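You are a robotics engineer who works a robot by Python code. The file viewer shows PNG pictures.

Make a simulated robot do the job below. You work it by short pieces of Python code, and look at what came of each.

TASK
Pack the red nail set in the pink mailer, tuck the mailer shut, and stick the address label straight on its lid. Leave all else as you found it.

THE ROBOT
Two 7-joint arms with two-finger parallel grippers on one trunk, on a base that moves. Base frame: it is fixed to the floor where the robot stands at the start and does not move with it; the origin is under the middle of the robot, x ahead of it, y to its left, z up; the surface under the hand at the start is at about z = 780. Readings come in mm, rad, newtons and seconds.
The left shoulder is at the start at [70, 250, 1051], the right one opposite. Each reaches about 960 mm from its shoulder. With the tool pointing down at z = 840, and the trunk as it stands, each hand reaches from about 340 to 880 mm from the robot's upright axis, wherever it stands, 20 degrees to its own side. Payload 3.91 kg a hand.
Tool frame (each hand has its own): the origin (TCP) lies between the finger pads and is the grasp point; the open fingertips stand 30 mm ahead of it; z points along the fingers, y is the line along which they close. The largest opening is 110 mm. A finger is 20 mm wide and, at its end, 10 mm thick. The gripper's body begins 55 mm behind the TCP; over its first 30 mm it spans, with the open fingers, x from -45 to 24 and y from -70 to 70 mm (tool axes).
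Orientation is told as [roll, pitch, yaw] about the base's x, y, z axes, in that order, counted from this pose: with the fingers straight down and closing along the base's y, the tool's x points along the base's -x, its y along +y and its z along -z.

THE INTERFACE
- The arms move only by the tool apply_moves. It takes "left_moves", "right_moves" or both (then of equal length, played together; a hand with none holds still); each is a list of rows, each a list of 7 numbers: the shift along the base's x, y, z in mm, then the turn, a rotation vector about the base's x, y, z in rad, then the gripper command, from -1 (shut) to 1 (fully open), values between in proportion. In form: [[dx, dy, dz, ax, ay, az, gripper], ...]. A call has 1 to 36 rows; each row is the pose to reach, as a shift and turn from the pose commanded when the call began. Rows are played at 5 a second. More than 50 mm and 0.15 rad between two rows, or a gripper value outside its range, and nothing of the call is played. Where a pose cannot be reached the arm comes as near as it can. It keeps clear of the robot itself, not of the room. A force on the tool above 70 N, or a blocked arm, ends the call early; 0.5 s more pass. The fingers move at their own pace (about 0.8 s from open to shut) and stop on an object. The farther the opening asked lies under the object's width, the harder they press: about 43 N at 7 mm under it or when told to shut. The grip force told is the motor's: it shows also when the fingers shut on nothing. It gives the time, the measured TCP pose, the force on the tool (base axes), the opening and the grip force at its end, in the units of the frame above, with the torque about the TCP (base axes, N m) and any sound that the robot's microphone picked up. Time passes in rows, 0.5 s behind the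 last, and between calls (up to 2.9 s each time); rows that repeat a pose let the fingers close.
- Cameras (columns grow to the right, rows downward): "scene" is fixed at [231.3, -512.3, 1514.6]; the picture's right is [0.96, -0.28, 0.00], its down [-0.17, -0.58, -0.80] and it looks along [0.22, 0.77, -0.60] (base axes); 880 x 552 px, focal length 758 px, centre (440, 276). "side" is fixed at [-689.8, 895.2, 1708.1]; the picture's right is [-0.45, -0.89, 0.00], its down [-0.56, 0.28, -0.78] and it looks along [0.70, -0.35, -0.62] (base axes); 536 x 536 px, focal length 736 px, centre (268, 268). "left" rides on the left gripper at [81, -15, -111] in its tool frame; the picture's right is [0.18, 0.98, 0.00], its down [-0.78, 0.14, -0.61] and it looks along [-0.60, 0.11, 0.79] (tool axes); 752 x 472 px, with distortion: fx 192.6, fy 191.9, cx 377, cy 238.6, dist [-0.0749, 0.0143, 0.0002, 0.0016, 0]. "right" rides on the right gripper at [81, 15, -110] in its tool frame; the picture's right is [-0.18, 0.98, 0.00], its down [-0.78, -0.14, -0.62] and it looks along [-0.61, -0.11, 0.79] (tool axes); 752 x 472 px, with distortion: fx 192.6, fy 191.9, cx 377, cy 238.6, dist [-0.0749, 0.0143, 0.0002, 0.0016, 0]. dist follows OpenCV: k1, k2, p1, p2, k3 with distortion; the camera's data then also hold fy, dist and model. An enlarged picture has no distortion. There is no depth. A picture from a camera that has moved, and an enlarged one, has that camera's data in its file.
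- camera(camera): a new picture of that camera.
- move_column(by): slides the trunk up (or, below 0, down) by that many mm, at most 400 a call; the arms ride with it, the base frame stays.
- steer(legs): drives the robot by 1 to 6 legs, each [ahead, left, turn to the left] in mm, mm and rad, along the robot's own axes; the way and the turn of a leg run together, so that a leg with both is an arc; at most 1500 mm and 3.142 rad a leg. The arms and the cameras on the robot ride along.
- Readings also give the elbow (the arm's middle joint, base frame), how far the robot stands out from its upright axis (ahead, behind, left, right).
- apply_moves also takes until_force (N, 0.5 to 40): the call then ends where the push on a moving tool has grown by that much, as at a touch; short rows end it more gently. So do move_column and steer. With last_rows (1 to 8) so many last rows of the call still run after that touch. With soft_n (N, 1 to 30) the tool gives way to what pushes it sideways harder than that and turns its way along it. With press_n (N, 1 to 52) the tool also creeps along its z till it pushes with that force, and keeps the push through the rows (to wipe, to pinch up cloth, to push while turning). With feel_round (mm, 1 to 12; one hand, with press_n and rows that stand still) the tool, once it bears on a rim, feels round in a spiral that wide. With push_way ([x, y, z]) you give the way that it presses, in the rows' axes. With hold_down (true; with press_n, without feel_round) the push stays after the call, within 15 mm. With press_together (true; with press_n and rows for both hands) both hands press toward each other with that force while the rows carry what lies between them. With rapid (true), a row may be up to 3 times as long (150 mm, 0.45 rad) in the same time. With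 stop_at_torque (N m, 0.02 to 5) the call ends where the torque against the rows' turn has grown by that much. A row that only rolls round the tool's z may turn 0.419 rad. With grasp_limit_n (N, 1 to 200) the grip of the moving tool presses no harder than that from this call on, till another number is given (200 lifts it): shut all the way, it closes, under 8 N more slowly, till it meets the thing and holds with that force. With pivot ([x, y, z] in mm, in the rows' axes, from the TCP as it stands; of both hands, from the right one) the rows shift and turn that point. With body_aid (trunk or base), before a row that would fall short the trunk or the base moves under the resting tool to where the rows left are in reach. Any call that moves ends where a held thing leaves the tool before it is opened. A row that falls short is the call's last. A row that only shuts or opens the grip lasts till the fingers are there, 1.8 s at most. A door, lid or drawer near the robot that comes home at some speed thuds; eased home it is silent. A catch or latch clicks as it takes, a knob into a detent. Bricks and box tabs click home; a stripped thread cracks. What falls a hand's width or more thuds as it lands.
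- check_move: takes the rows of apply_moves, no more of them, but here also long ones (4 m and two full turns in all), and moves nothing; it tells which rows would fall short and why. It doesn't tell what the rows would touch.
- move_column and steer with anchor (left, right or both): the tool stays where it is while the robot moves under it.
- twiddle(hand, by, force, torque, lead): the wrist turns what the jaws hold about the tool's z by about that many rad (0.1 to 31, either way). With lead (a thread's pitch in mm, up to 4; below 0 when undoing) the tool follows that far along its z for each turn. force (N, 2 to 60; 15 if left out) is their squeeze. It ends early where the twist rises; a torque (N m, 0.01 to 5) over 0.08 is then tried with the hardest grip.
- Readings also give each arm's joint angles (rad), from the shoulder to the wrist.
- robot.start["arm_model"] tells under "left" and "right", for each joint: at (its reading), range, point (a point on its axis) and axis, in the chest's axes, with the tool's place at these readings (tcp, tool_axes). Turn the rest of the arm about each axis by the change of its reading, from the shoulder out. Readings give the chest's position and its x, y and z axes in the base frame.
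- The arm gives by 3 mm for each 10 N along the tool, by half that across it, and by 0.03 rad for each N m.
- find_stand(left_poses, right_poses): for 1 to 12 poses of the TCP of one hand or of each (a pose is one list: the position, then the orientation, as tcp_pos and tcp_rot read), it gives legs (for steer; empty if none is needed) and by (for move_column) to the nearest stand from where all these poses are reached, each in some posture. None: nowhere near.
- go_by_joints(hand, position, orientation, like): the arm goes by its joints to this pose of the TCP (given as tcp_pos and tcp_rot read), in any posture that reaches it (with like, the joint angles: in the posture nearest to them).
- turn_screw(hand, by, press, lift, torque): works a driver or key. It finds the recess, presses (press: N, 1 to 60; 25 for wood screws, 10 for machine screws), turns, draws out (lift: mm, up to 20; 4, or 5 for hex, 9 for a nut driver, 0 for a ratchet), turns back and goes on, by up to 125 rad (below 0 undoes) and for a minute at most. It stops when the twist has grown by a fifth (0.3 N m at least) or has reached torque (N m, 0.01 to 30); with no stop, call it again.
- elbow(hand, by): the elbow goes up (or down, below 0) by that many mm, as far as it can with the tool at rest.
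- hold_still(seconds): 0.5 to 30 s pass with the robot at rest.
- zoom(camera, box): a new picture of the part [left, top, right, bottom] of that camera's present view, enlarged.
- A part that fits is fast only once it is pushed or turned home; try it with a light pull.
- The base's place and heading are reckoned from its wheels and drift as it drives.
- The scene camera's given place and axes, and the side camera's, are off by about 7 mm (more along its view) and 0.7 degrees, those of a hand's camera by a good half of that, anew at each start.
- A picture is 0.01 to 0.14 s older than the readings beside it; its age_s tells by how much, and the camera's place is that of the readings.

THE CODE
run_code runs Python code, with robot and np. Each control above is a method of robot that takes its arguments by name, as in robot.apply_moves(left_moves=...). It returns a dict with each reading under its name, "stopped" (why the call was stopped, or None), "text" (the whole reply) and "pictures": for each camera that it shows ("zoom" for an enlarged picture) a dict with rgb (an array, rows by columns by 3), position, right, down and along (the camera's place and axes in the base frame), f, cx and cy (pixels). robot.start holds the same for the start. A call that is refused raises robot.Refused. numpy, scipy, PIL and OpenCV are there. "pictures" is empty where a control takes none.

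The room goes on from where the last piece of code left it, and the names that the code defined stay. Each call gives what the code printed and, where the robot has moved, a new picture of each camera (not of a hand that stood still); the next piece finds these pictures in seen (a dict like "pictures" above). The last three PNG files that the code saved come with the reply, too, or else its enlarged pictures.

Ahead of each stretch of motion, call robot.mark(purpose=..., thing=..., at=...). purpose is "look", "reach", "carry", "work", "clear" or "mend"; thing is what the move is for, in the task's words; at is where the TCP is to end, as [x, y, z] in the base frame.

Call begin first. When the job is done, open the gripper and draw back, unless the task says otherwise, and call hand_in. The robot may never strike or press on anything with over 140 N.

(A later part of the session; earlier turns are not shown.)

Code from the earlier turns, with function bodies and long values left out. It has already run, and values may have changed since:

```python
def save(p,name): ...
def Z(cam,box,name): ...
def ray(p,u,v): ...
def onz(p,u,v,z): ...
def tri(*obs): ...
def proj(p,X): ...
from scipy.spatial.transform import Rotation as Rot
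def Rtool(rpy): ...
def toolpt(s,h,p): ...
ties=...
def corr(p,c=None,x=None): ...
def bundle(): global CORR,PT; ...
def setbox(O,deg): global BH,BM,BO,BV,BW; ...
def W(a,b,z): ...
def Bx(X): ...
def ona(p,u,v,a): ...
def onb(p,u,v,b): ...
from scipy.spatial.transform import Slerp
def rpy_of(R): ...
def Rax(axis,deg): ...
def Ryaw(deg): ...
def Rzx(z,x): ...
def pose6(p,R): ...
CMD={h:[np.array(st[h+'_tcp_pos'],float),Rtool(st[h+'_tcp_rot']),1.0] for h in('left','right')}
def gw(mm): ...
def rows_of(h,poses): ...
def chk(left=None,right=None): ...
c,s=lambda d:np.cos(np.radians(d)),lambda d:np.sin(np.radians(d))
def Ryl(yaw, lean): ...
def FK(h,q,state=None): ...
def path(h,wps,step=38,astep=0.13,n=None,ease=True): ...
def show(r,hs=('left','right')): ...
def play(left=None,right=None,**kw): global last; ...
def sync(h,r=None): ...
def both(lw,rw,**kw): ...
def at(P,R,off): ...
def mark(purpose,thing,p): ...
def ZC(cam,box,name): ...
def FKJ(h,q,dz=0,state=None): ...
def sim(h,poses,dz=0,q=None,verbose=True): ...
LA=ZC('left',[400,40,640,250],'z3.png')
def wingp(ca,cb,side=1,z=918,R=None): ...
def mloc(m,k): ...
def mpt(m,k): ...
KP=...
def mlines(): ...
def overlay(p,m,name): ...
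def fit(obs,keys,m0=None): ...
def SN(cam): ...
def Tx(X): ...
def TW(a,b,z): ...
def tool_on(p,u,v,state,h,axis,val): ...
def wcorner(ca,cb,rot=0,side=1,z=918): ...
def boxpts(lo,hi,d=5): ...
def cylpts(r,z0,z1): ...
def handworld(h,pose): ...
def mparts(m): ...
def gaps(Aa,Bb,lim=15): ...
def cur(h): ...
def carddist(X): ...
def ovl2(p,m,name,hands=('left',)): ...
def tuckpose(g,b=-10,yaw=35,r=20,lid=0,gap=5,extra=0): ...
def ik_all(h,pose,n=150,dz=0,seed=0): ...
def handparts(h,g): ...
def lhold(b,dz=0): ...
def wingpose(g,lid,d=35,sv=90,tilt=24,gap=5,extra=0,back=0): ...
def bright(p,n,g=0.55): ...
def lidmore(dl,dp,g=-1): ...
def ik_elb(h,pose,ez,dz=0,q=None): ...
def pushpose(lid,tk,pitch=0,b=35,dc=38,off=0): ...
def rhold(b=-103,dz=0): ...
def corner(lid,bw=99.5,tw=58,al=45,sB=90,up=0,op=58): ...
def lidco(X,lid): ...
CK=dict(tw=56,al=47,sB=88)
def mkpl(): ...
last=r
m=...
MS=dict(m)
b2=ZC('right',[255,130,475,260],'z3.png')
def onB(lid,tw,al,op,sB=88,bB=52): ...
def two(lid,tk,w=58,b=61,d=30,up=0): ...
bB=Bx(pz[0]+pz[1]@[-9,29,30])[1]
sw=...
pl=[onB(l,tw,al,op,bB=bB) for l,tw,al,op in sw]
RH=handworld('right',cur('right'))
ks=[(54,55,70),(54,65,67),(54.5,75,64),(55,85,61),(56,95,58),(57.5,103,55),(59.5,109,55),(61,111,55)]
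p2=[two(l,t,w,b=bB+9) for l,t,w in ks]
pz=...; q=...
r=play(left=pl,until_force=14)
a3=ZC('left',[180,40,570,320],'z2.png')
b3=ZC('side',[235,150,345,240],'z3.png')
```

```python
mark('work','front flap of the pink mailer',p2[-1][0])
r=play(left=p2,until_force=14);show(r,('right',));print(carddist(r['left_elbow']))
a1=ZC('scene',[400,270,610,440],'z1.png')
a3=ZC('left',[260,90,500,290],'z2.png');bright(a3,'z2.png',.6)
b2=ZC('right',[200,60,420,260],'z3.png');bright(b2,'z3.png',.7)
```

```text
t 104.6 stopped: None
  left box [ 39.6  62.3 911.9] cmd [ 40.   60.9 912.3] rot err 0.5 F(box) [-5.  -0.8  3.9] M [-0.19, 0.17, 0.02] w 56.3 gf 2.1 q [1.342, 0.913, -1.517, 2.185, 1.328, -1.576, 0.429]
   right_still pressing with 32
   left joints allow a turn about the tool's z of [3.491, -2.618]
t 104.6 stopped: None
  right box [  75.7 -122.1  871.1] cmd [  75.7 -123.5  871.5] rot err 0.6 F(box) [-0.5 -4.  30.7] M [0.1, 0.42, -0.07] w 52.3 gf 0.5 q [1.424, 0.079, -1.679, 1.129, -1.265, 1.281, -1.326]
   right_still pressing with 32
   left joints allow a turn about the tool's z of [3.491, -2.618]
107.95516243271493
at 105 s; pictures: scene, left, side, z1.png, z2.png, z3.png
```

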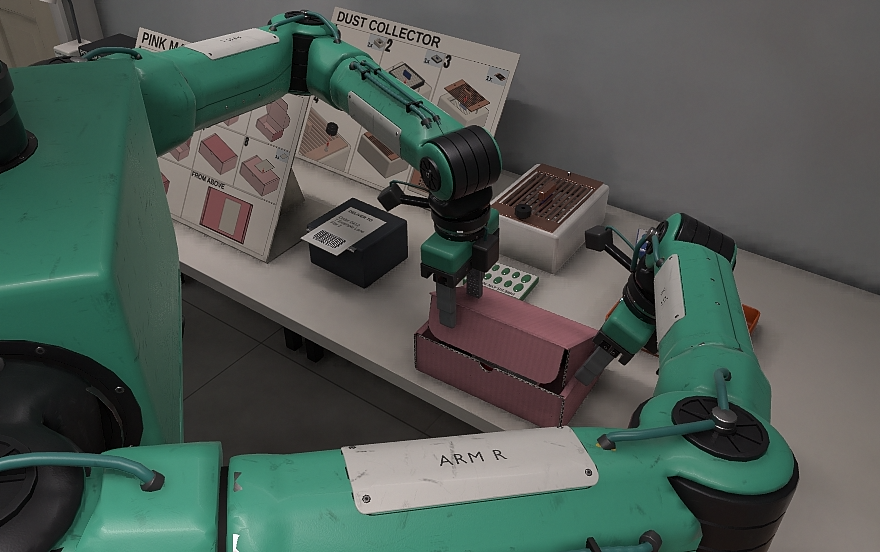

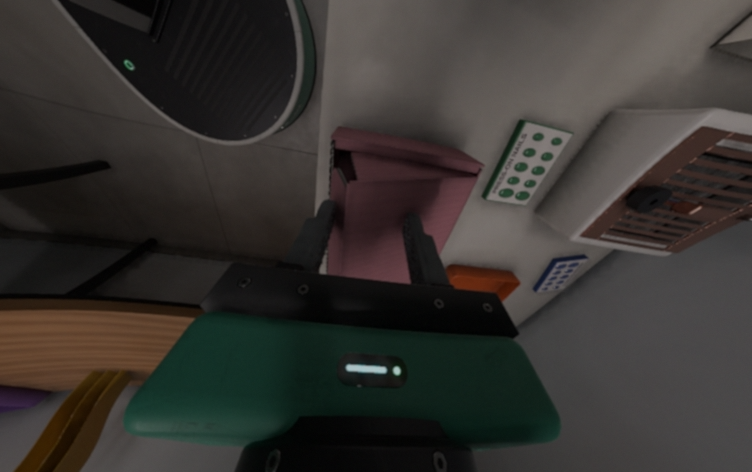

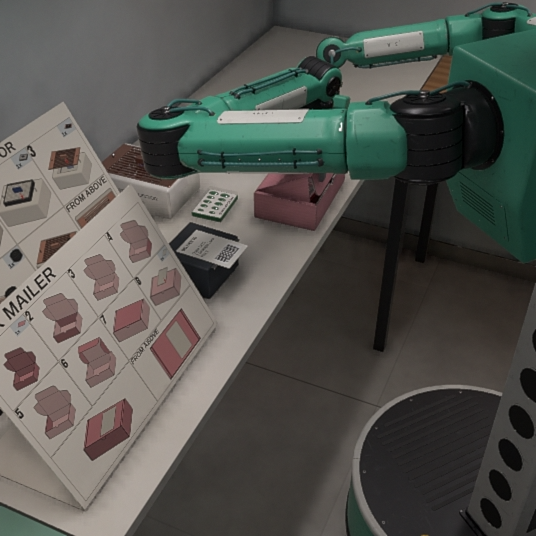

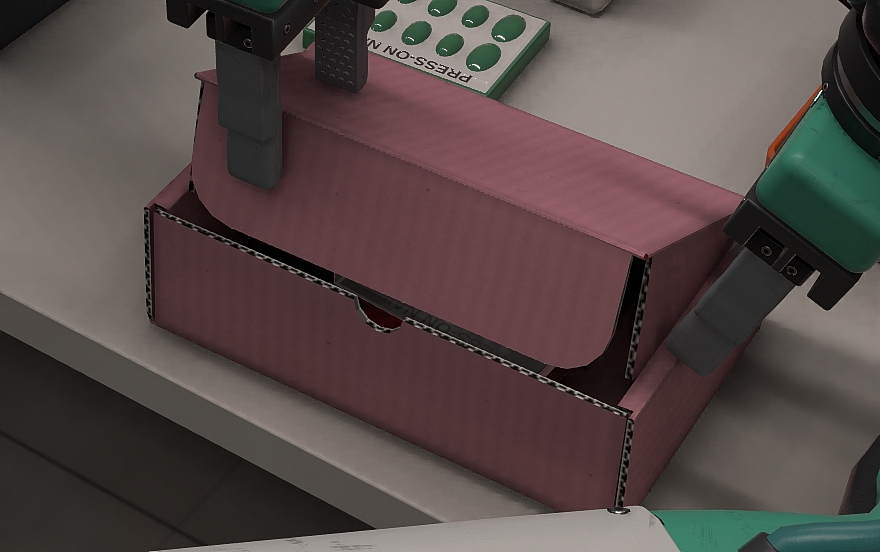

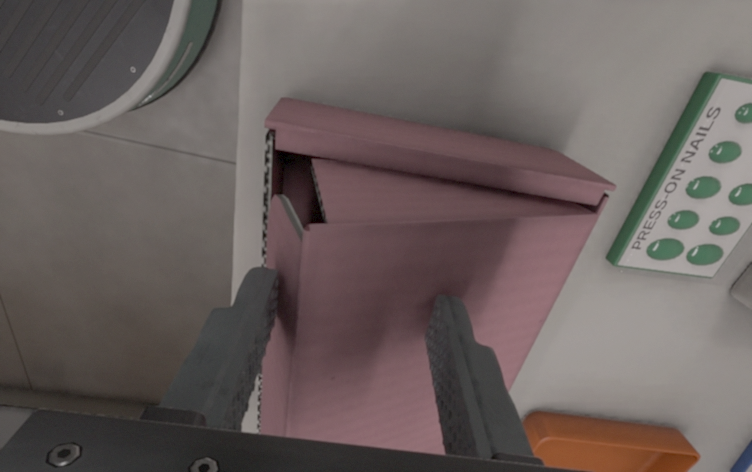

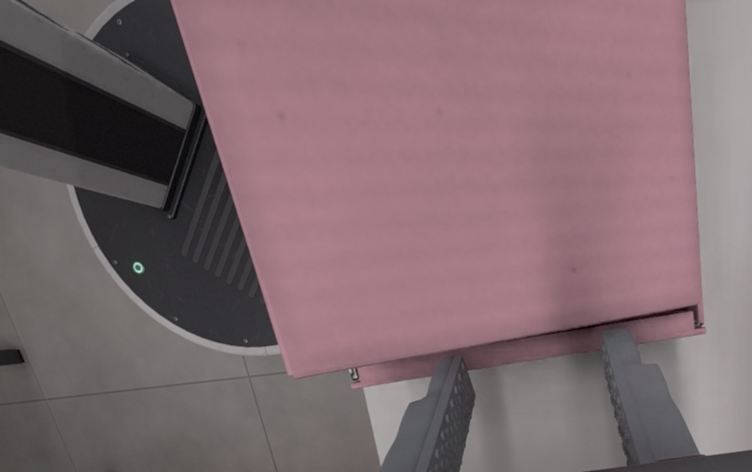

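```python
m=fit([(a1,143,207,'FL'),(a1,150,322,'FLb'),(a1,635,419,'FR'),(a1,648,257,'lidR'),(a1,196,75,'lidL'),(a1,240,232,['tL','tR']),(a1,540,362,['tL','tR']),(a1,630,378,'wRt'),
 (a3,265,126,'FL'),(a3,615,187,'BL'),(a3,308,226,'lidL'),(a3,275,198,['tL','tR']),(a3,261,430,['tL','tR']),(b2,291,375,'lidR'),(b2,705,333,'BR'),(b2,352,388,'FR')],['x','y','h','lid','tk'],dict(MS,lid=61,tk=108,wr=88,wl=88))
for k in('FL','FR','lidL','tL','tR'):print(k,Bx(mpt(m,KP[k])))
print('wall top edge (left cam)',[Bx(onz(a3,*uv,844)) for uv in[(266,140),(274,140),(262,255),(267,200),(257,425)]])
print('tip line (left cam)',[Bx(onz(a3,*uv,853)) for uv in[(275,198),(268,240),(261,430)]])
print('A tip',Bx(toolpt(last,'left',[0,-28.1,30])))
```

```text
{'x': 475.0, 'y': 144.5, 'h': 41.5, 'lid': 62.5, 'wl': 88.0, 'wr': 88.0, 'tk': 101.4} [1.8 1.3 1.8 2.  0.7 0.1 0.3 1.3 2.4 0.4 1.2 1.  0.8 0.3 0.3 1.2]
FL [  2.2 110.4 843.7]
FR [   0.9 -107.6  843.7]
lidL [ 20.7  97.9 906.4]
tL [  4.7  74.4 851.7]
tR [  3.9 -71.6 851.7]
wall top edge (left cam) [array([  0.9, 104.1, 844. ]), array([  3.8, 104.6, 844. ]), array([  0.5,  58.2, 844. ]), array([  1.9,  82.2, 844. ]), array([ -0. , -49.7, 844. ])]
tip line (left cam) [array([  5.9,  86.6, 853. ]), array([  3.8,  69.4, 853. ]), array([  3.4, -43.6, 853. ])]
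A tip [ 13.4  62.4 880.3]
at 105 s; pictures: none, as the robot has not moved
```

```python
P0,R0c,g0=CMD['left'];Hh=W(139.5,0,844.5)
P1=P0+BV*3.0+[0,0,0.8]
def rotH(P,R,dl,g): return (Hh+Rax(BW,-dl)@(P-Hh),Rax(BW,-dl)@R,g)
sq=[((P0+P1)/2,R0c,g0),(P1,R0c,g0)]+[rotH(P1,R0c,x,g0) for x in(1,2.5,4,6,8,10)]
mark('work','front flap of the pink mailer',sq[-1][0])
r=play(left=sq,until_force=12);show(r,('right',));print(carddist(r['left_elbow']))
print('A tip',Bx(toolpt(last,'left',[0,-28.1,30])))
a1=ZC('scene',[400,270,610,440],'z1.png')
a3=ZC('left',[260,90,500,290],'z2.png');bright(a3,'z2.png',.6)
```

```text
t 106.6 stopped: None
  left box [ 32.   61.8 895.7] cmd [ 32.6  60.9 895.3] rot err 0.4 F(box) [-4.8  1.5  2.3] M [-0.11, 0.17, 0.0] w 56.0 gf 2.0 q [1.332, 0.855, -1.585, 2.243, 1.126, -1.649, 0.553]
   right_still pressing with 32
   left joints allow a turn about the tool's z of [3.665, -2.618]
t 106.6 stopped: None
  right box [  75.7 -121.9  871.1] cmd [  75.7 -123.5  871.5] rot err 0.6 F(box) [-0.7 -3.5 30.9] M [0.12, 0.4, -0.13] w 52.3 gf 0.8 q [1.424, 0.079, -1.679, 1.131, -1.265, 1.279, -1.321]
   right_still pressing with 32
   left joints allow a turn about the tool's z of [3.665, -2.618]
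112.26333308099746
A tip [ 11.8  62.  859.9]
at 107 s; pictures: scene, left, side, z1.png, z2.png
```

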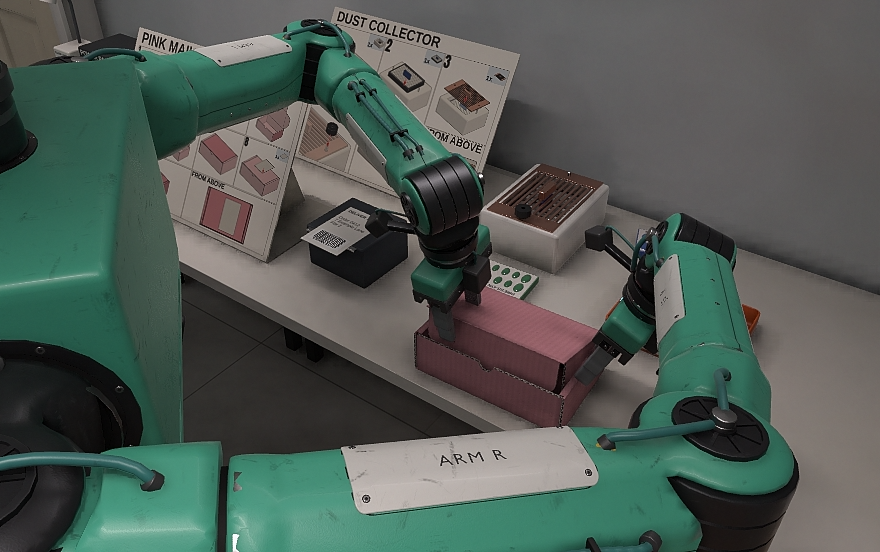

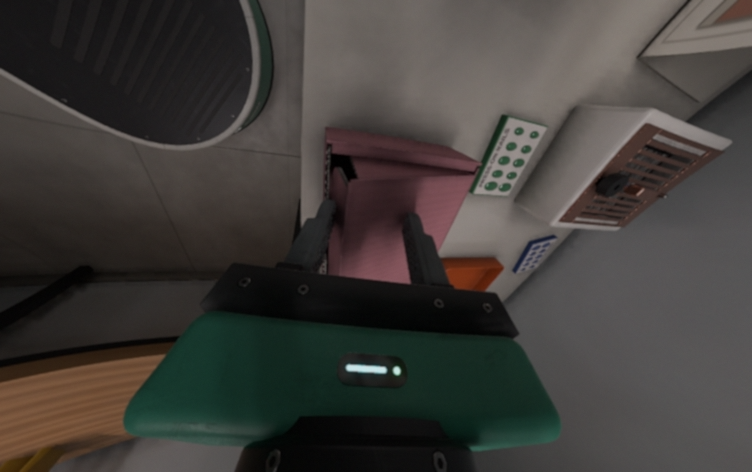

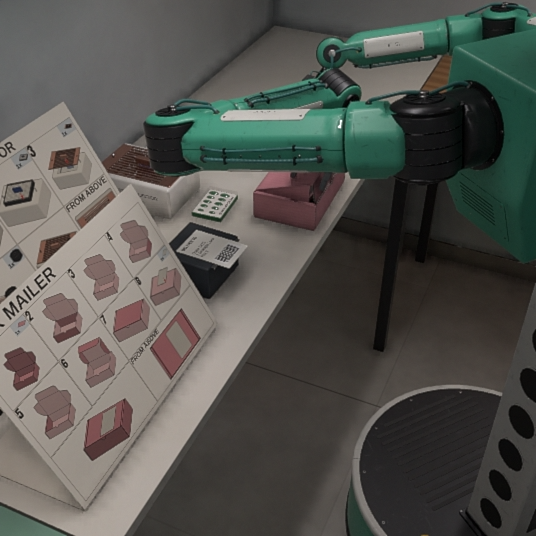

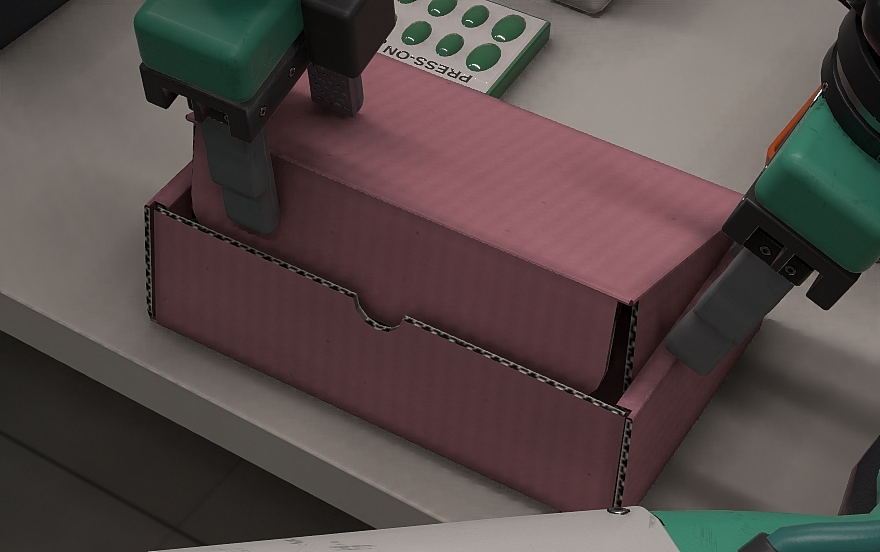

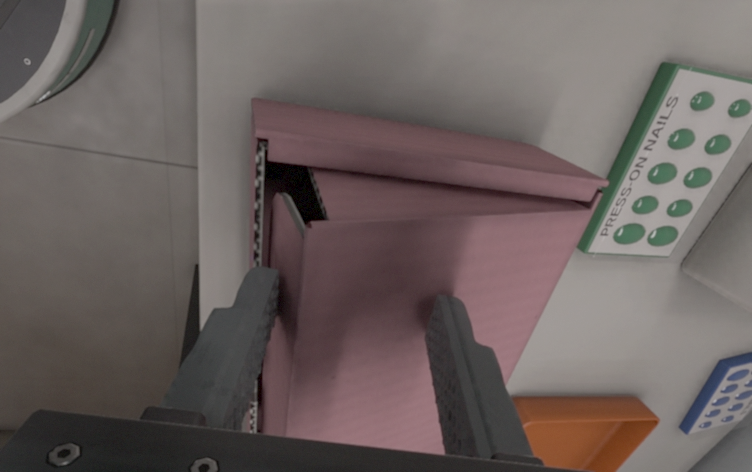

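```python
Bp=CMD['left'][0]+CMD['left'][1]@[0,28,30];print(Bx(Bp))
def bp(dl,phi,op):
    R=Rzx([s(phi),0,-c(phi)],[0,1,0]);return (at(Hh+Rax(BW,-dl)@(Bp-Hh),R,[0,op/2,30]),R,gw(op))
sq=[bp(.5,10,64),bp(1.5,6,72),bp(3,3,80)]
sq2=[bp(x,3,80) for x in(5.5,8,10.5,13,15,16.5,18,19.5,21)]
print([Bx(p[0]+p[1]@[0,40,30]) for p in sq2[-4:]])
mark('work','lid of the pink mailer',sq2[-3][0])
r=play(left=sq+sq2,until_force=14);show(r,('right',));print([l for l in r['text'].split('\n') if 'sound' in l or 'hear' in l])
print('B tip',Bx(toolpt(last,'left',[0,last['left_grip_width']/2,30])))
a1=ZC('scene',[400,270,610,440],'z1.png')
a3=ZC('left',[260,90,500,290],'z2.png');bright(a3,'z2.png',.6)
b3=ZC('side',[235,150,345,240],'z3.png');bright(b3,'z3.png',.7)
```

```text
[ 67.   60.9 872.9]
[array([ 61.9,  60.9, 851.1]), array([ 61.8,  60.9, 849.1]), array([ 61.7,  60.9, 847.1]), array([ 61.6,  60.9, 845. ])]
t 109.4 stopped: None
  left box [ 21.9  62.2 874.7] cmd [ 20.1  60.9 872.9] rot err 0.4 F(box) [-0.3 -0.8  3.2] M [0.03, -0.1, -0.03] w 80.3 gf 0.0 q [1.269, 0.885, -1.548, 2.192, 1.237, -1.541, 0.476]
   right_still pressing with 32
   left joints allow a turn about the tool's z of [3.491, -2.618]
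t 109.4 stopped: None
  right box [  75.9 -121.9  871.1] cmd [  75.7 -123.5  871.5] rot err 0.6 F(box) [-1.  -3.3 31.2] M [0.1, 0.42, -0.09] w 52.6 gf 0.2 q [1.424, 0.08, -1.679, 1.133, -1.265, 1.279, -1.323]
   right_still pressing with 32
   left joints allow a turn about the tool's z of [3.491, -2.618]
[]
B tip [ 63.7  62.5 847.1]
at 109 s; pictures: scene, left, side, z1.png, z2.png, z3.png
```

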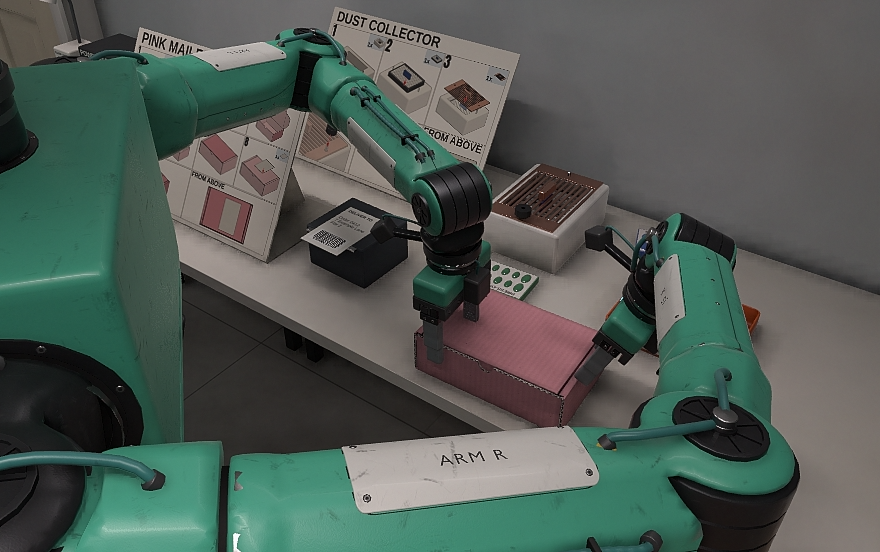

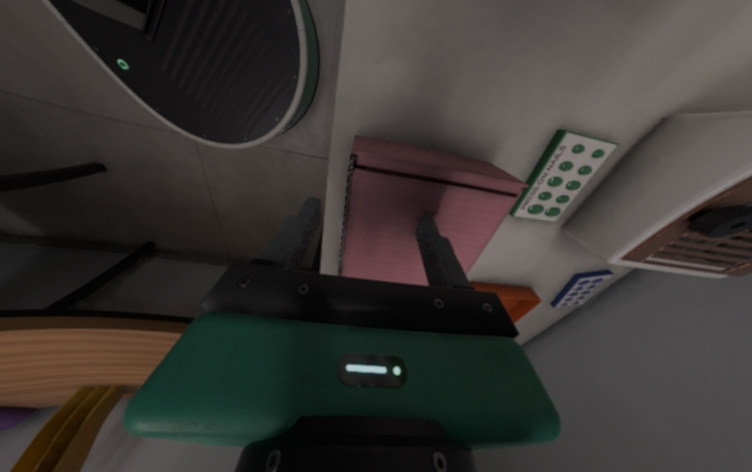

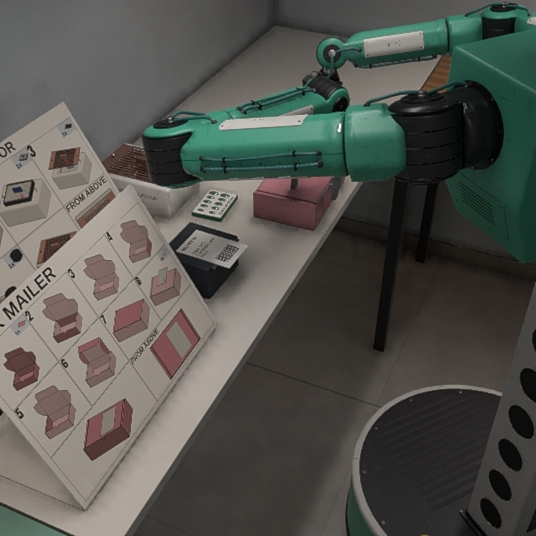

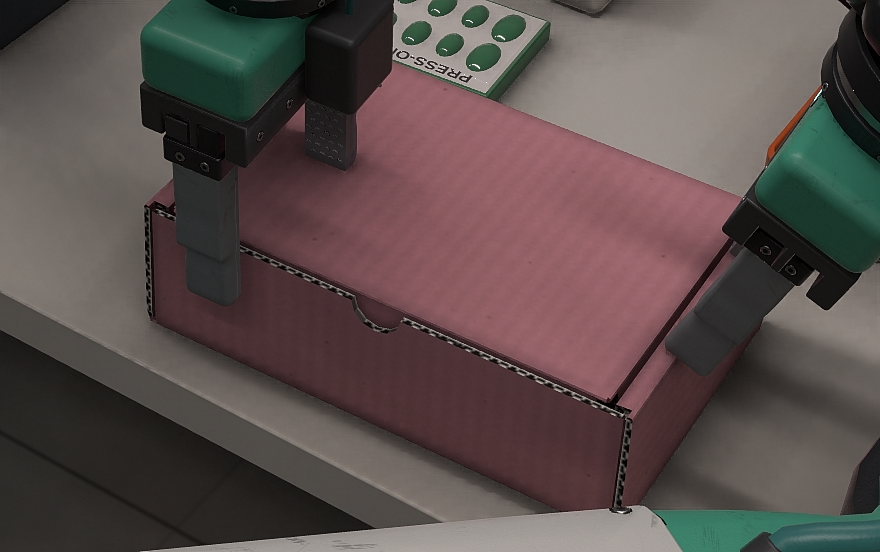

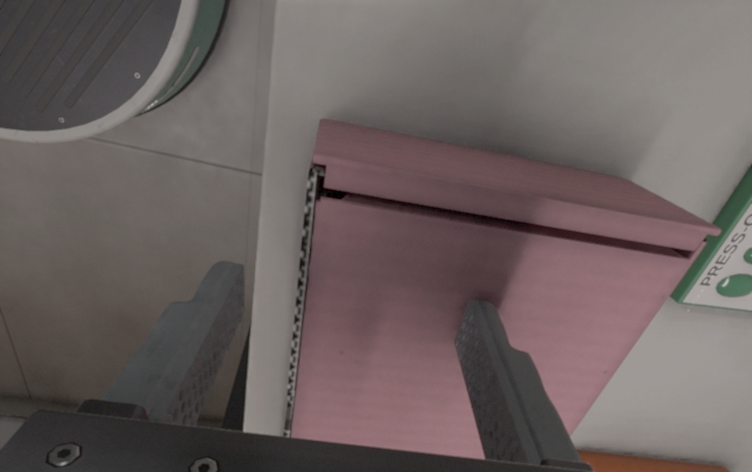

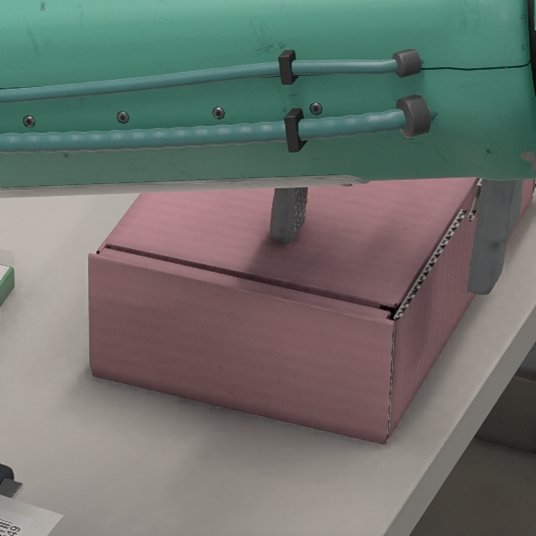

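```python
P0,R0c,g0=CMD['left']
mark('work','lid of the pink mailer',P0+[0,0,-3])
r=play(left=[(P0+[0,0,-x],R0c,g0) for x in(1.2,2.4,3.6)],until_force=9)
print('B tip',Bx(toolpt(last,'left',[0,last['left_grip_width']/2,30])))
a1=ZC('scene',[400,270,610,440],'z1.png')
b3=ZC('side',[235,150,345,240],'z3.png');bright(b3,'z3.png',.7)
print(r['text'])
```

```text
t 110.4 stopped: None
  left box [ 21.   62.8 870.8] cmd [ 20.1  60.9 869.3] rot err 0.6 F(box) [1.3 1.6 5.1] M [0.19, -0.19, 0.07] w 80.3 gf 0.8 q [1.281, 0.881, -1.574, 2.189, 1.234, -1.525, 0.483]
   right_still pressing with 32
   left joints allow a turn about the tool's z of [3.491, -2.618]
B tip [ 62.9  63.  843.3]
time_s: 110.4
left_tcp_pos: [448.5, 203.2, 870.8]
left_tcp_rot: [0.062, 0.003, -0.837]
left_contact_force: [-0.1, 2.1, 5.1]
left_moment: [0.19, -0.19, 0.07]
left_grip_width: 80.3
left_gripper_force: 0.8
left_joint angles: [1.281, 0.881, -1.574, 2.189, 1.234, -1.525, 0.483]
left_elbow: [328.9, 546.0, 1091.0]
right_tcp_pos: [612.7, 102.3, 871.1]
right_tcp_rot: [0.004, 0.396, -0.839]
right_contact_force: [0.5, -4.3, 31.7]
right_still pressing with: 32
right_moment: [0.1, 0.44, -0.05]
right_grip_width: 52.6
right_gripper_force: 0.1
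right_joint angles: [1.424, 0.08, -1.679, 1.133, -1.265, 1.279, -1.323]
right_elbow: [463.3, -259.8, 1111.5]
left joints allow a turn about the tool's z of: [3.491, -2.618]
trunk travel left (down, up): [-607.0, 333.0]
robot x, y, heading: [-0.1, 4.7, 0.002]
stands out: [723.0, 290.0, 615.0, 337.0]
chest position: [1.5, 0.9, 1171.7]
chest axes: [[1.0, 0.0, -0.0011], [0.0, 1.0, -0.0003], [0.0011, 0.0003, 1.0]]
at 110 s; pictures: scene, left, side, z1.png, z3.png
```

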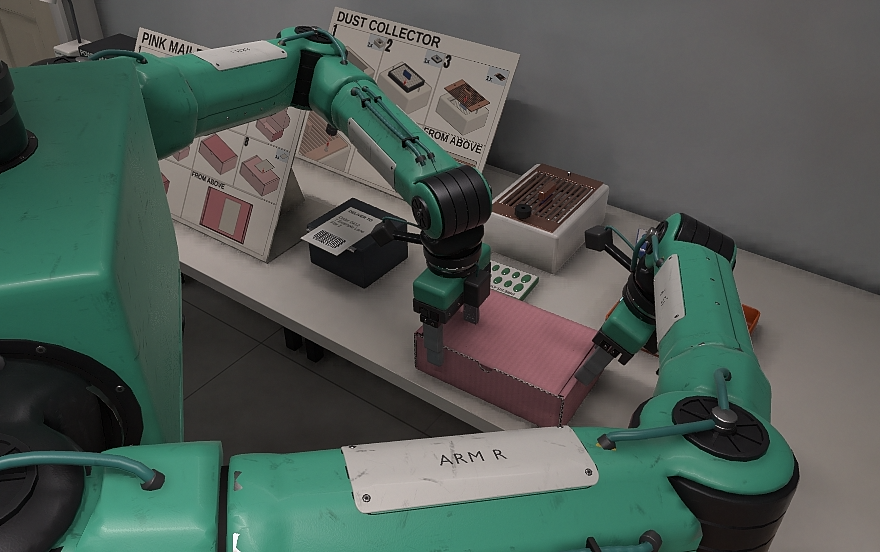

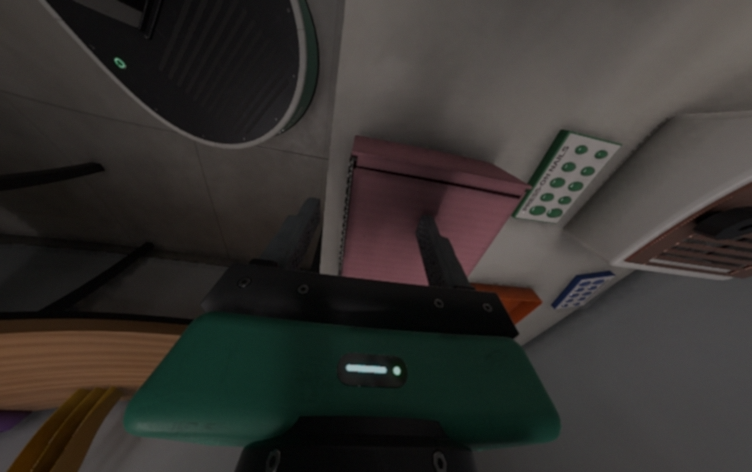

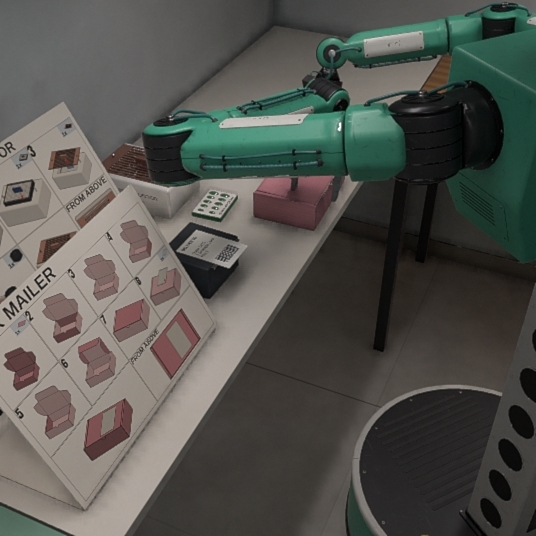

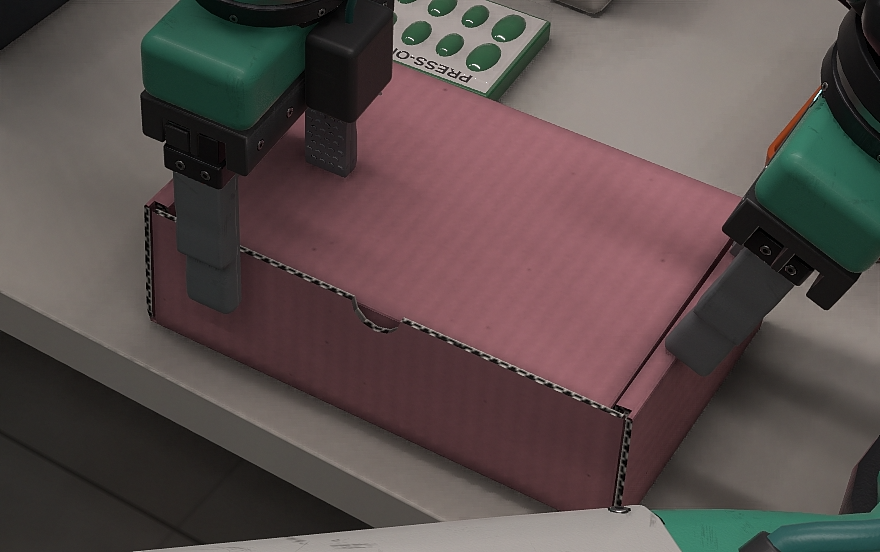

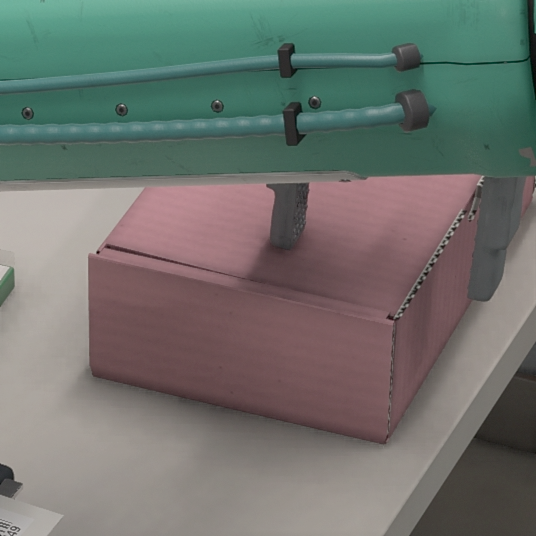

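```python
# label pose, refined with the later hand picture
for n,uv in [('lab_nR',(346,59)),('lab_nL',(546,122)),('lab_fL',(336,405)),('lab_fR',(195,379))]:
    X,e=tri((LA,*uv),*[(corr(p),u,v) for p,u,v in ties[n]]);print(n,Tx(X),e,Tx(onz(LA,*uv,855.3)))
LHD=37.3;LN=(PT['lab_nL']+PT['lab_nR'])/2
def labpose(N,hd,yaw,tilt=0,depth=16,back=0,g=-1,dz=0,side=0,pitch=0):
    Mx=Rax([0,0,1],hd)@Rax([0,1,0],tilt)
    z=np.array([c(yaw),s(yaw),0]);x=np.array([-s(yaw),c(yaw),0]);R=Mx@np.stack([x,np.cross(z,x),z],1)@Rax([1,0,0],pitch)
    return (at(np.array(N)+Mx@[depth,side,dz],R,[0,0,30+back]),R,g)
for yaw in(0,-25,-40):
    print('yaw',yaw)
    pre=labpose(LN,LHD,yaw,back=45);sl=Slerp([0,1],Rot.from_matrix([CMD['left'][1],pre[1]]))
    ws=[(W(15,80,925),sl(.05).as_matrix(),0),(TW(-10,220,935),sl(.5).as_matrix(),0),(TW(-15,320,885),sl(.9).as_matrix(),0),pre,labpose(LN,LHD,yaw),labpose(LN+[0,0,35],LHD,yaw),labpose(TW(10,150,895),39,yaw),labpose(W(14,-12,865),41.7,yaw,tilt=8)]
    q=None
    for w_ in ws:
        q=sim('left',[w_],q=q,verbose=False);E=FKJ('left',q);print('  ',q.round(2).tolist(),'err %.0f card %.0f'%(np.linalg.norm(E[0]-w_[0]),carddist(E[2][3])),Tx(E[2][3]))
    chk(ws)
```

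```text
lab_nR [ 41.  286.5 854.3] [1.7, 0.3, 1.5] [ 42.4 287.2 855.3]
lab_nL [ 43.1 362.3 854.7] [1.7, 0.4, 1.5] [ 44.6 362.9 855.3]
lab_fL [156.6 358.7 855.2] [1.8, 0.9, 1.0] [158.3 360.4 855.3]
lab_fR [154.6 282.8 855.2] [2.0, 0.6, 1.4] [156.7 283.7 855.3]
yaw 0
   [1.37, 0.92, -1.54, 2.29, 1.29, -1.61, 0.53] err 0 card 115 [ 117.8  399.9 1123.6]
   [1.35, 1.24, -1.96, 2.51, 0.34, -1.94, 0.63] err 90 card 144 [  72.9  521.7 1133.3]
   [0.66, 1.3, -2.08, 2.51, -0.91, -2.01, 0.59] err 28 card 154 [  20.6  574.9 1068.9]
   [0.25, 1.24, -1.7, 2.38, -1.13, -2.01, 0.53] err 25 card 161 [ -11.2  590.1 1029.8]
   [0.25, 1.31, -1.57, 2.35, -1.02, -2.01, 0.58] err 0 card 172 [  -8.9  600.1 1055.3]
   [0.24, 1.37, -1.53, 2.44, -1.01, -2.0, 0.53] err 0 card 184 [  -9.4  609.  1078. ]
   [0.18, 0.78, -1.17, 2.35, -1.16, -1.98, -0.09] err 0 card 124 [-56.1 493.3 882. ]
   [0.22, 0.21, -0.97, 1.97, -1.19, -1.82, -0.31] err 0 card 224 [-154.6  313.1  789.5]
left hand would fall short: row 2, 3, 4, 5, 6, 7, 8 (row 2: joint 4 at its end (1 is at the shoulder); short by 92.0 mm and 0.419 rad; another posture of the arm reaches the last pose; with body_aid the robot looks for a place from which the rows are in reach)
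yaw -25
   [1.37, 0.93, -1.54, 2.3, 1.28, -1.6, 0.51] err 0 card 114 [ 117.   403.8 1123.4]
   [1.22, 1.5, -1.89, 2.51, 0.13, -1.58, 0.4] err 129 card 205 [  10.4  605.  1151.3]
   [0.72, 1.55, -2.22, 2.5, -1.24, -1.65, 0.69] err 0 card 226 [ -16.1  628.8 1147.5]
   [0.61, 1.5, -2.22, 2.3, -1.41, -1.77, 0.81] err 0 card 212 [ -10.3  622.  1130.7]
   [0.65, 1.52, -2.11, 2.28, -1.32, -1.65, 0.82] err 0 card 216 [ -10.7  623.3 1137.8]
   [0.64, 1.62, -2.06, 2.37, -1.33, -1.59, 0.8] err 0 card 246 [ -27.   638.6 1168.4]
   [0.66, 1.11, -1.84, 2.44, -1.06, -1.8, 0.29] err 0 card 112 [  38.3  521.4 1016.5]
   [0.64, 0.61, -1.53, 2.17, -0.78, -1.83, 0.08] err 0 card 109 [ 19.8 358.3 900.4]
left hand would fall short: row 2, 3, 4, 5, 6, 7, 8 (row 2: joint 4 at its end (1 is at the shoulder); short by 103.0 mm and 0.471 rad; another posture of the arm reaches the last pose; with body_aid the robot looks for a place from which the rows are in reach)
yaw -40
   [1.37, 0.93, -1.54, 2.3, 1.27, -1.59, 0.5] err 0 card 113 [ 116.5  406.3 1123.3]
   [1.16, 1.66, -1.85, 2.51, 0.07, -1.31, 0.3] err 141 card 254 [ -32.9  643.  1173.7]
   [0.75, 1.7, -2.23, 2.44, -1.45, -1.35, 0.84] err 0 card 275 [ -47.4  652.8 1190.3]
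   [0.66, 1.65, -2.23, 2.2, -1.65, -1.52, 1.01] err 0 card 259 [ -36.3  645.5 1178.9]
   [0.68, 1.64, -2.12, 2.2, -1.57, -1.41, 1.0] err 0 card 253 [ -31.6  642.  1173.9]
   [0.67, 1.74, -2.06, 2.28, -1.58, -1.35, 1.01] err 0 card 288 [ -52.3  654.9 1205.9]
   [0.71, 1.3, -1.9, 2.43, -1.19, -1.46, 0.45] err 0 card 150 [  27.2  568.5 1072.4]
   [0.75, 0.77, -1.68, 2.23, -0.78, -1.58, 0.22] err 0 card 80 [ 52.4 398.3 950.2]
left hand would fall short: row 2, 3, 4, 5, 6, 7, 8 (row 2: joint 4 at its end (1 is at the shoulder); short by 104.0 mm and 0.506 rad; another posture of the arm reaches the last pose; with body_aid the robot looks for a place from which the rows are in reach)
at 110 s; pictures: scene, side
```

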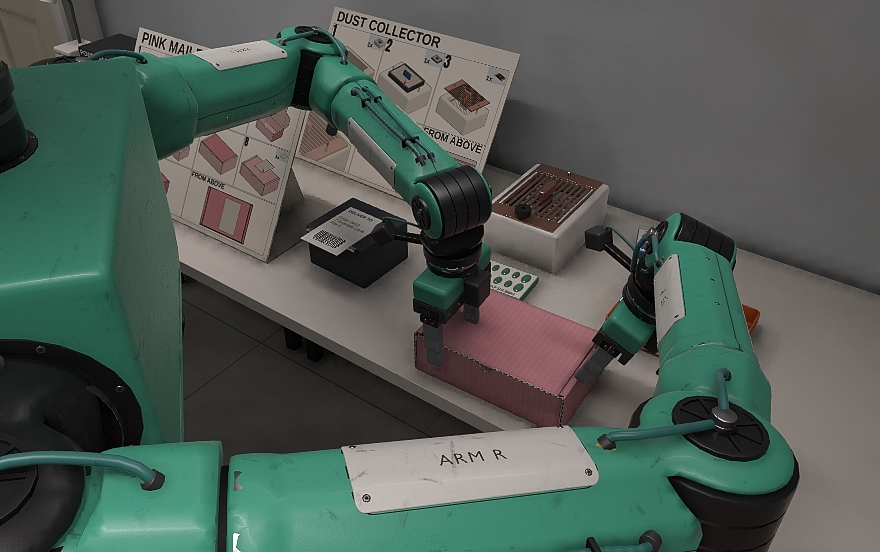

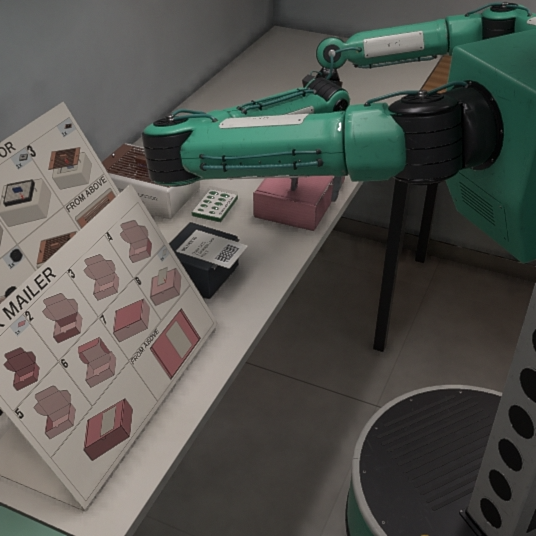

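```python
for dz,yaw in((80,-25),(80,-32),(120,-28)):
    print('dz',dz,'yaw',yaw)
    pre=labpose(LN,LHD,yaw,back=45);sl=Slerp([0,1],Rot.from_matrix([CMD['left'][1],pre[1]]))
    ws=[(CMD['left'][0]+[0,0,dz],CMD['left'][1],0),(TW(25,130,915),sl(.15).as_matrix(),0),(TW(35,175,878),sl(.4).as_matrix(),0),(TW(22,215,858),sl(.65).as_matrix(),0),(TW(-8,270,855),sl(.9).as_matrix(),0),pre,labpose(LN,LHD,yaw),labpose(LN+[0,0,30],LHD,yaw),labpose(TW(10,150,890),39,yaw),labpose(W(14,-12,865),41.7,yaw,tilt=8)]
    q=None
    for w_ in ws:
        q=sim('left',[w_],dz=dz,q=q,verbose=False);E=FKJ('left',q,dz);print('  ',Tx(w_[0]),q.round(2).tolist(),'err %.0f card %.0f'%(np.linalg.norm(E[0]-w_[0]),carddist(E[2][3])),Tx(E[2][3]))
```

```text
dz 80 yaw -25
   [ -5.3  44.7 949.3] [1.28, 0.88, -1.57, 2.17, 1.24, -1.51, 0.47] err 0 card 161 [ 115.3  389.1 1175.2]
   [ 25. 130. 915.] [1.2, 1.12, -1.69, 2.33, 0.86, -1.42, 0.42] err 0 card 171 [  88.2  482.2 1181.9]
   [ 35. 175. 878.] [1.03, 1.2, -1.85, 2.4, 0.17, -1.42, 0.52] err 0 card 172 [  64.3  520.7 1164.4]
   [ 22. 215. 858.] [0.81, 1.21, -1.99, 2.35, -0.52, -1.54, 0.64] err 0 card 170 [  44.1  539.2 1137.6]
   [ -8. 270. 855.] [0.58, 1.2, -2.07, 2.21, -1.11, -1.76, 0.71] err 0 card 177 [  21.2  556.9 1114.1]
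   [-10.2 356.4 855.3] [0.43, 1.31, -2.07, 2.08, -1.35, -1.84, 0.87] err 0 card 209 [  -0.1  593.9 1141. ]
   [ 30.  336.3 855.3] [0.46, 1.34, -1.98, 2.06, -1.29, -1.72, 0.88] err 0 card 211 [   3.   594.3 1150.1]
   [ 30.  336.3 885.3] [0.47, 1.41, -1.96, 2.15, -1.31, -1.69, 0.85] err 0 card 229 [  -1.8  606.9 1174.7]
   [ -1.2 162.7 890. ] [0.49, 1.03, -1.76, 2.21, -1.13, -1.75, 0.41] err 0 card 149 [  16.9  515.2 1053.6]
   [-19.3 -16.4 866.6] [0.52, 0.58, -1.52, 1.98, -0.87, -1.72, 0.21] err 0 card 141 [-10.  371.2 953.5]
dz 80 yaw -32
   [ -5.3  44.7 949.3] [1.28, 0.88, -1.57, 2.17, 1.24, -1.51, 0.47] err 0 card 161 [ 115.3  389.1 1175.2]
   [ 25. 130. 915.] [1.2, 1.13, -1.69, 2.33, 0.85, -1.4, 0.4] err 0 card 172 [  86.7  485.8 1182.5]
   [ 35. 175. 878.] [1.01, 1.23, -1.84, 2.4, 0.14, -1.35, 0.49] err 0 card 179 [  59.   531.1 1168.4]
   [ 22. 215. 858.] [0.78, 1.26, -1.97, 2.35, -0.59, -1.43, 0.64] err 0 card 182 [  36.6  554.6 1147.6]
   [ -8. 270. 855.] [0.56, 1.26, -2.05, 2.2, -1.2, -1.63, 0.74] err 0 card 189 [  15.6  572.  1129.6]
   [ -5.6 364.4 855.3] [0.41, 1.37, -2.06, 2.04, -1.46, -1.73, 0.93] err 0 card 223 [  -4.1  605.  1160.9]
   [ 31.8 339.5 855.3] [0.46, 1.38, -1.98, 2.03, -1.4, -1.63, 0.94] err 0 card 222 [  -0.6  603.2 1165.6]
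   [ 31.8 339.5 885.3] [0.46, 1.45, -1.96, 2.11, -1.42, -1.59, 0.92] err 0 card 242 [  -6.4  615.2 1191.5]
   [  0.5 165.9 890. ] [0.5, 1.09, -1.79, 2.21, -1.19, -1.62, 0.47] err 0 card 159 [  18.8  532.4 1075. ]
   [-17.7 -13.1 866.3] [0.55, 0.65, -1.58, 2.01, -0.88, -1.61, 0.26] err 0 card 129 [  6.  388.  971.8]
dz 120 yaw -28
   [ -5.3  44.7 989.3] [1.28, 0.88, -1.57, 2.17, 1.24, -1.51, 0.47] err 0 card 196 [ 115.3  389.1 1215.2]
   [ 25. 130. 915.] [1.14, 1.09, -1.73, 2.27, 0.77, -1.35, 0.43] err 0 card 192 [  86.8  477.3 1205.8]
   [ 35. 175. 878.] [0.95, 1.17, -1.86, 2.31, 0.08, -1.35, 0.56] err 0 card 190 [  62.9  514.6 1187.2]
   [ 22. 215. 858.] [0.74, 1.17, -1.98, 2.25, -0.59, -1.48, 0.7] err 0 card 185 [  41.4  532.6 1159.2]
   [ -8. 270. 855.] [0.52, 1.15, -2.04, 2.09, -1.14, -1.71, 0.78] err 0 card 190 [  17.   549.2 1133.9]
   [ -8.4 359.9 855.3] [0.38, 1.25, -2.04, 1.95, -1.37, -1.81, 0.93] err 0 card 219 [  -2.4  584.9 1156.6]
   [ 30.7 337.7 855.3] [0.41, 1.27, -1.96, 1.93, -1.32, -1.7, 0.94] err 0 card 219 [   2.2  583.9 1164.1]
   [ 30.7 337.7 885.3] [0.42, 1.34, -1.94, 2.02, -1.34, -1.68, 0.91] err 0 card 236 [  -0.1  596.8 1188.4]
   [ -0.5 164.1 890. ] [0.45, 1.0, -1.76, 2.09, -1.17, -1.69, 0.5] err 0 card 171 [   9.6  514.6 1082.8]
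   [-18.7 -14.9 866.5] [0.49, 0.59, -1.55, 1.89, -0.91, -1.63, 0.3] err 0 card 159 [-15.4 377.7 990. ]
at 110 s; pictures: none, as the robot has not moved
```

```python
mark('clear','pink mailer',CMD['left'][0]+[0,0,80])
r=robot.move_column(by=80);last=r;sync('left');sync('right');show(r)
a1=ZC('scene',[400,270,610,440],'z1.png')
b3=ZC('side',[235,150,345,240],'z2.png');bright(b3,'z2.png',.7)
a3=ZC('left',[260,70,520,290],'z3.png');bright(a3,'z3.png',.6)
```

```text
t 112.0 stopped: None
  left box [ 22.1  60.7 947.1] cmd [ 22.1  60.7 947.1] rot err 0.0 F(box) [-0.5  0.2 -0.1] M [-0.02, -0.02, 0.02] w 79.9 gf 0.1 q [1.279, 0.883, -1.573, 2.192, 1.237, -1.525, 0.483]
  right box [  74.4 -118.2  934.9] cmd [  74.4 -118.2  934.9] rot err 0.0 F(box) [0.2 0.1 0.1] M [-0.02, 0.01, 0.02] w 52.4 gf 0.1 q [1.412, 0.08, -1.696, 1.147, -1.286, 1.26, -1.312]
at 112 s; pictures: scene, right, left, side, z1.png, z2.png, z3.png
```

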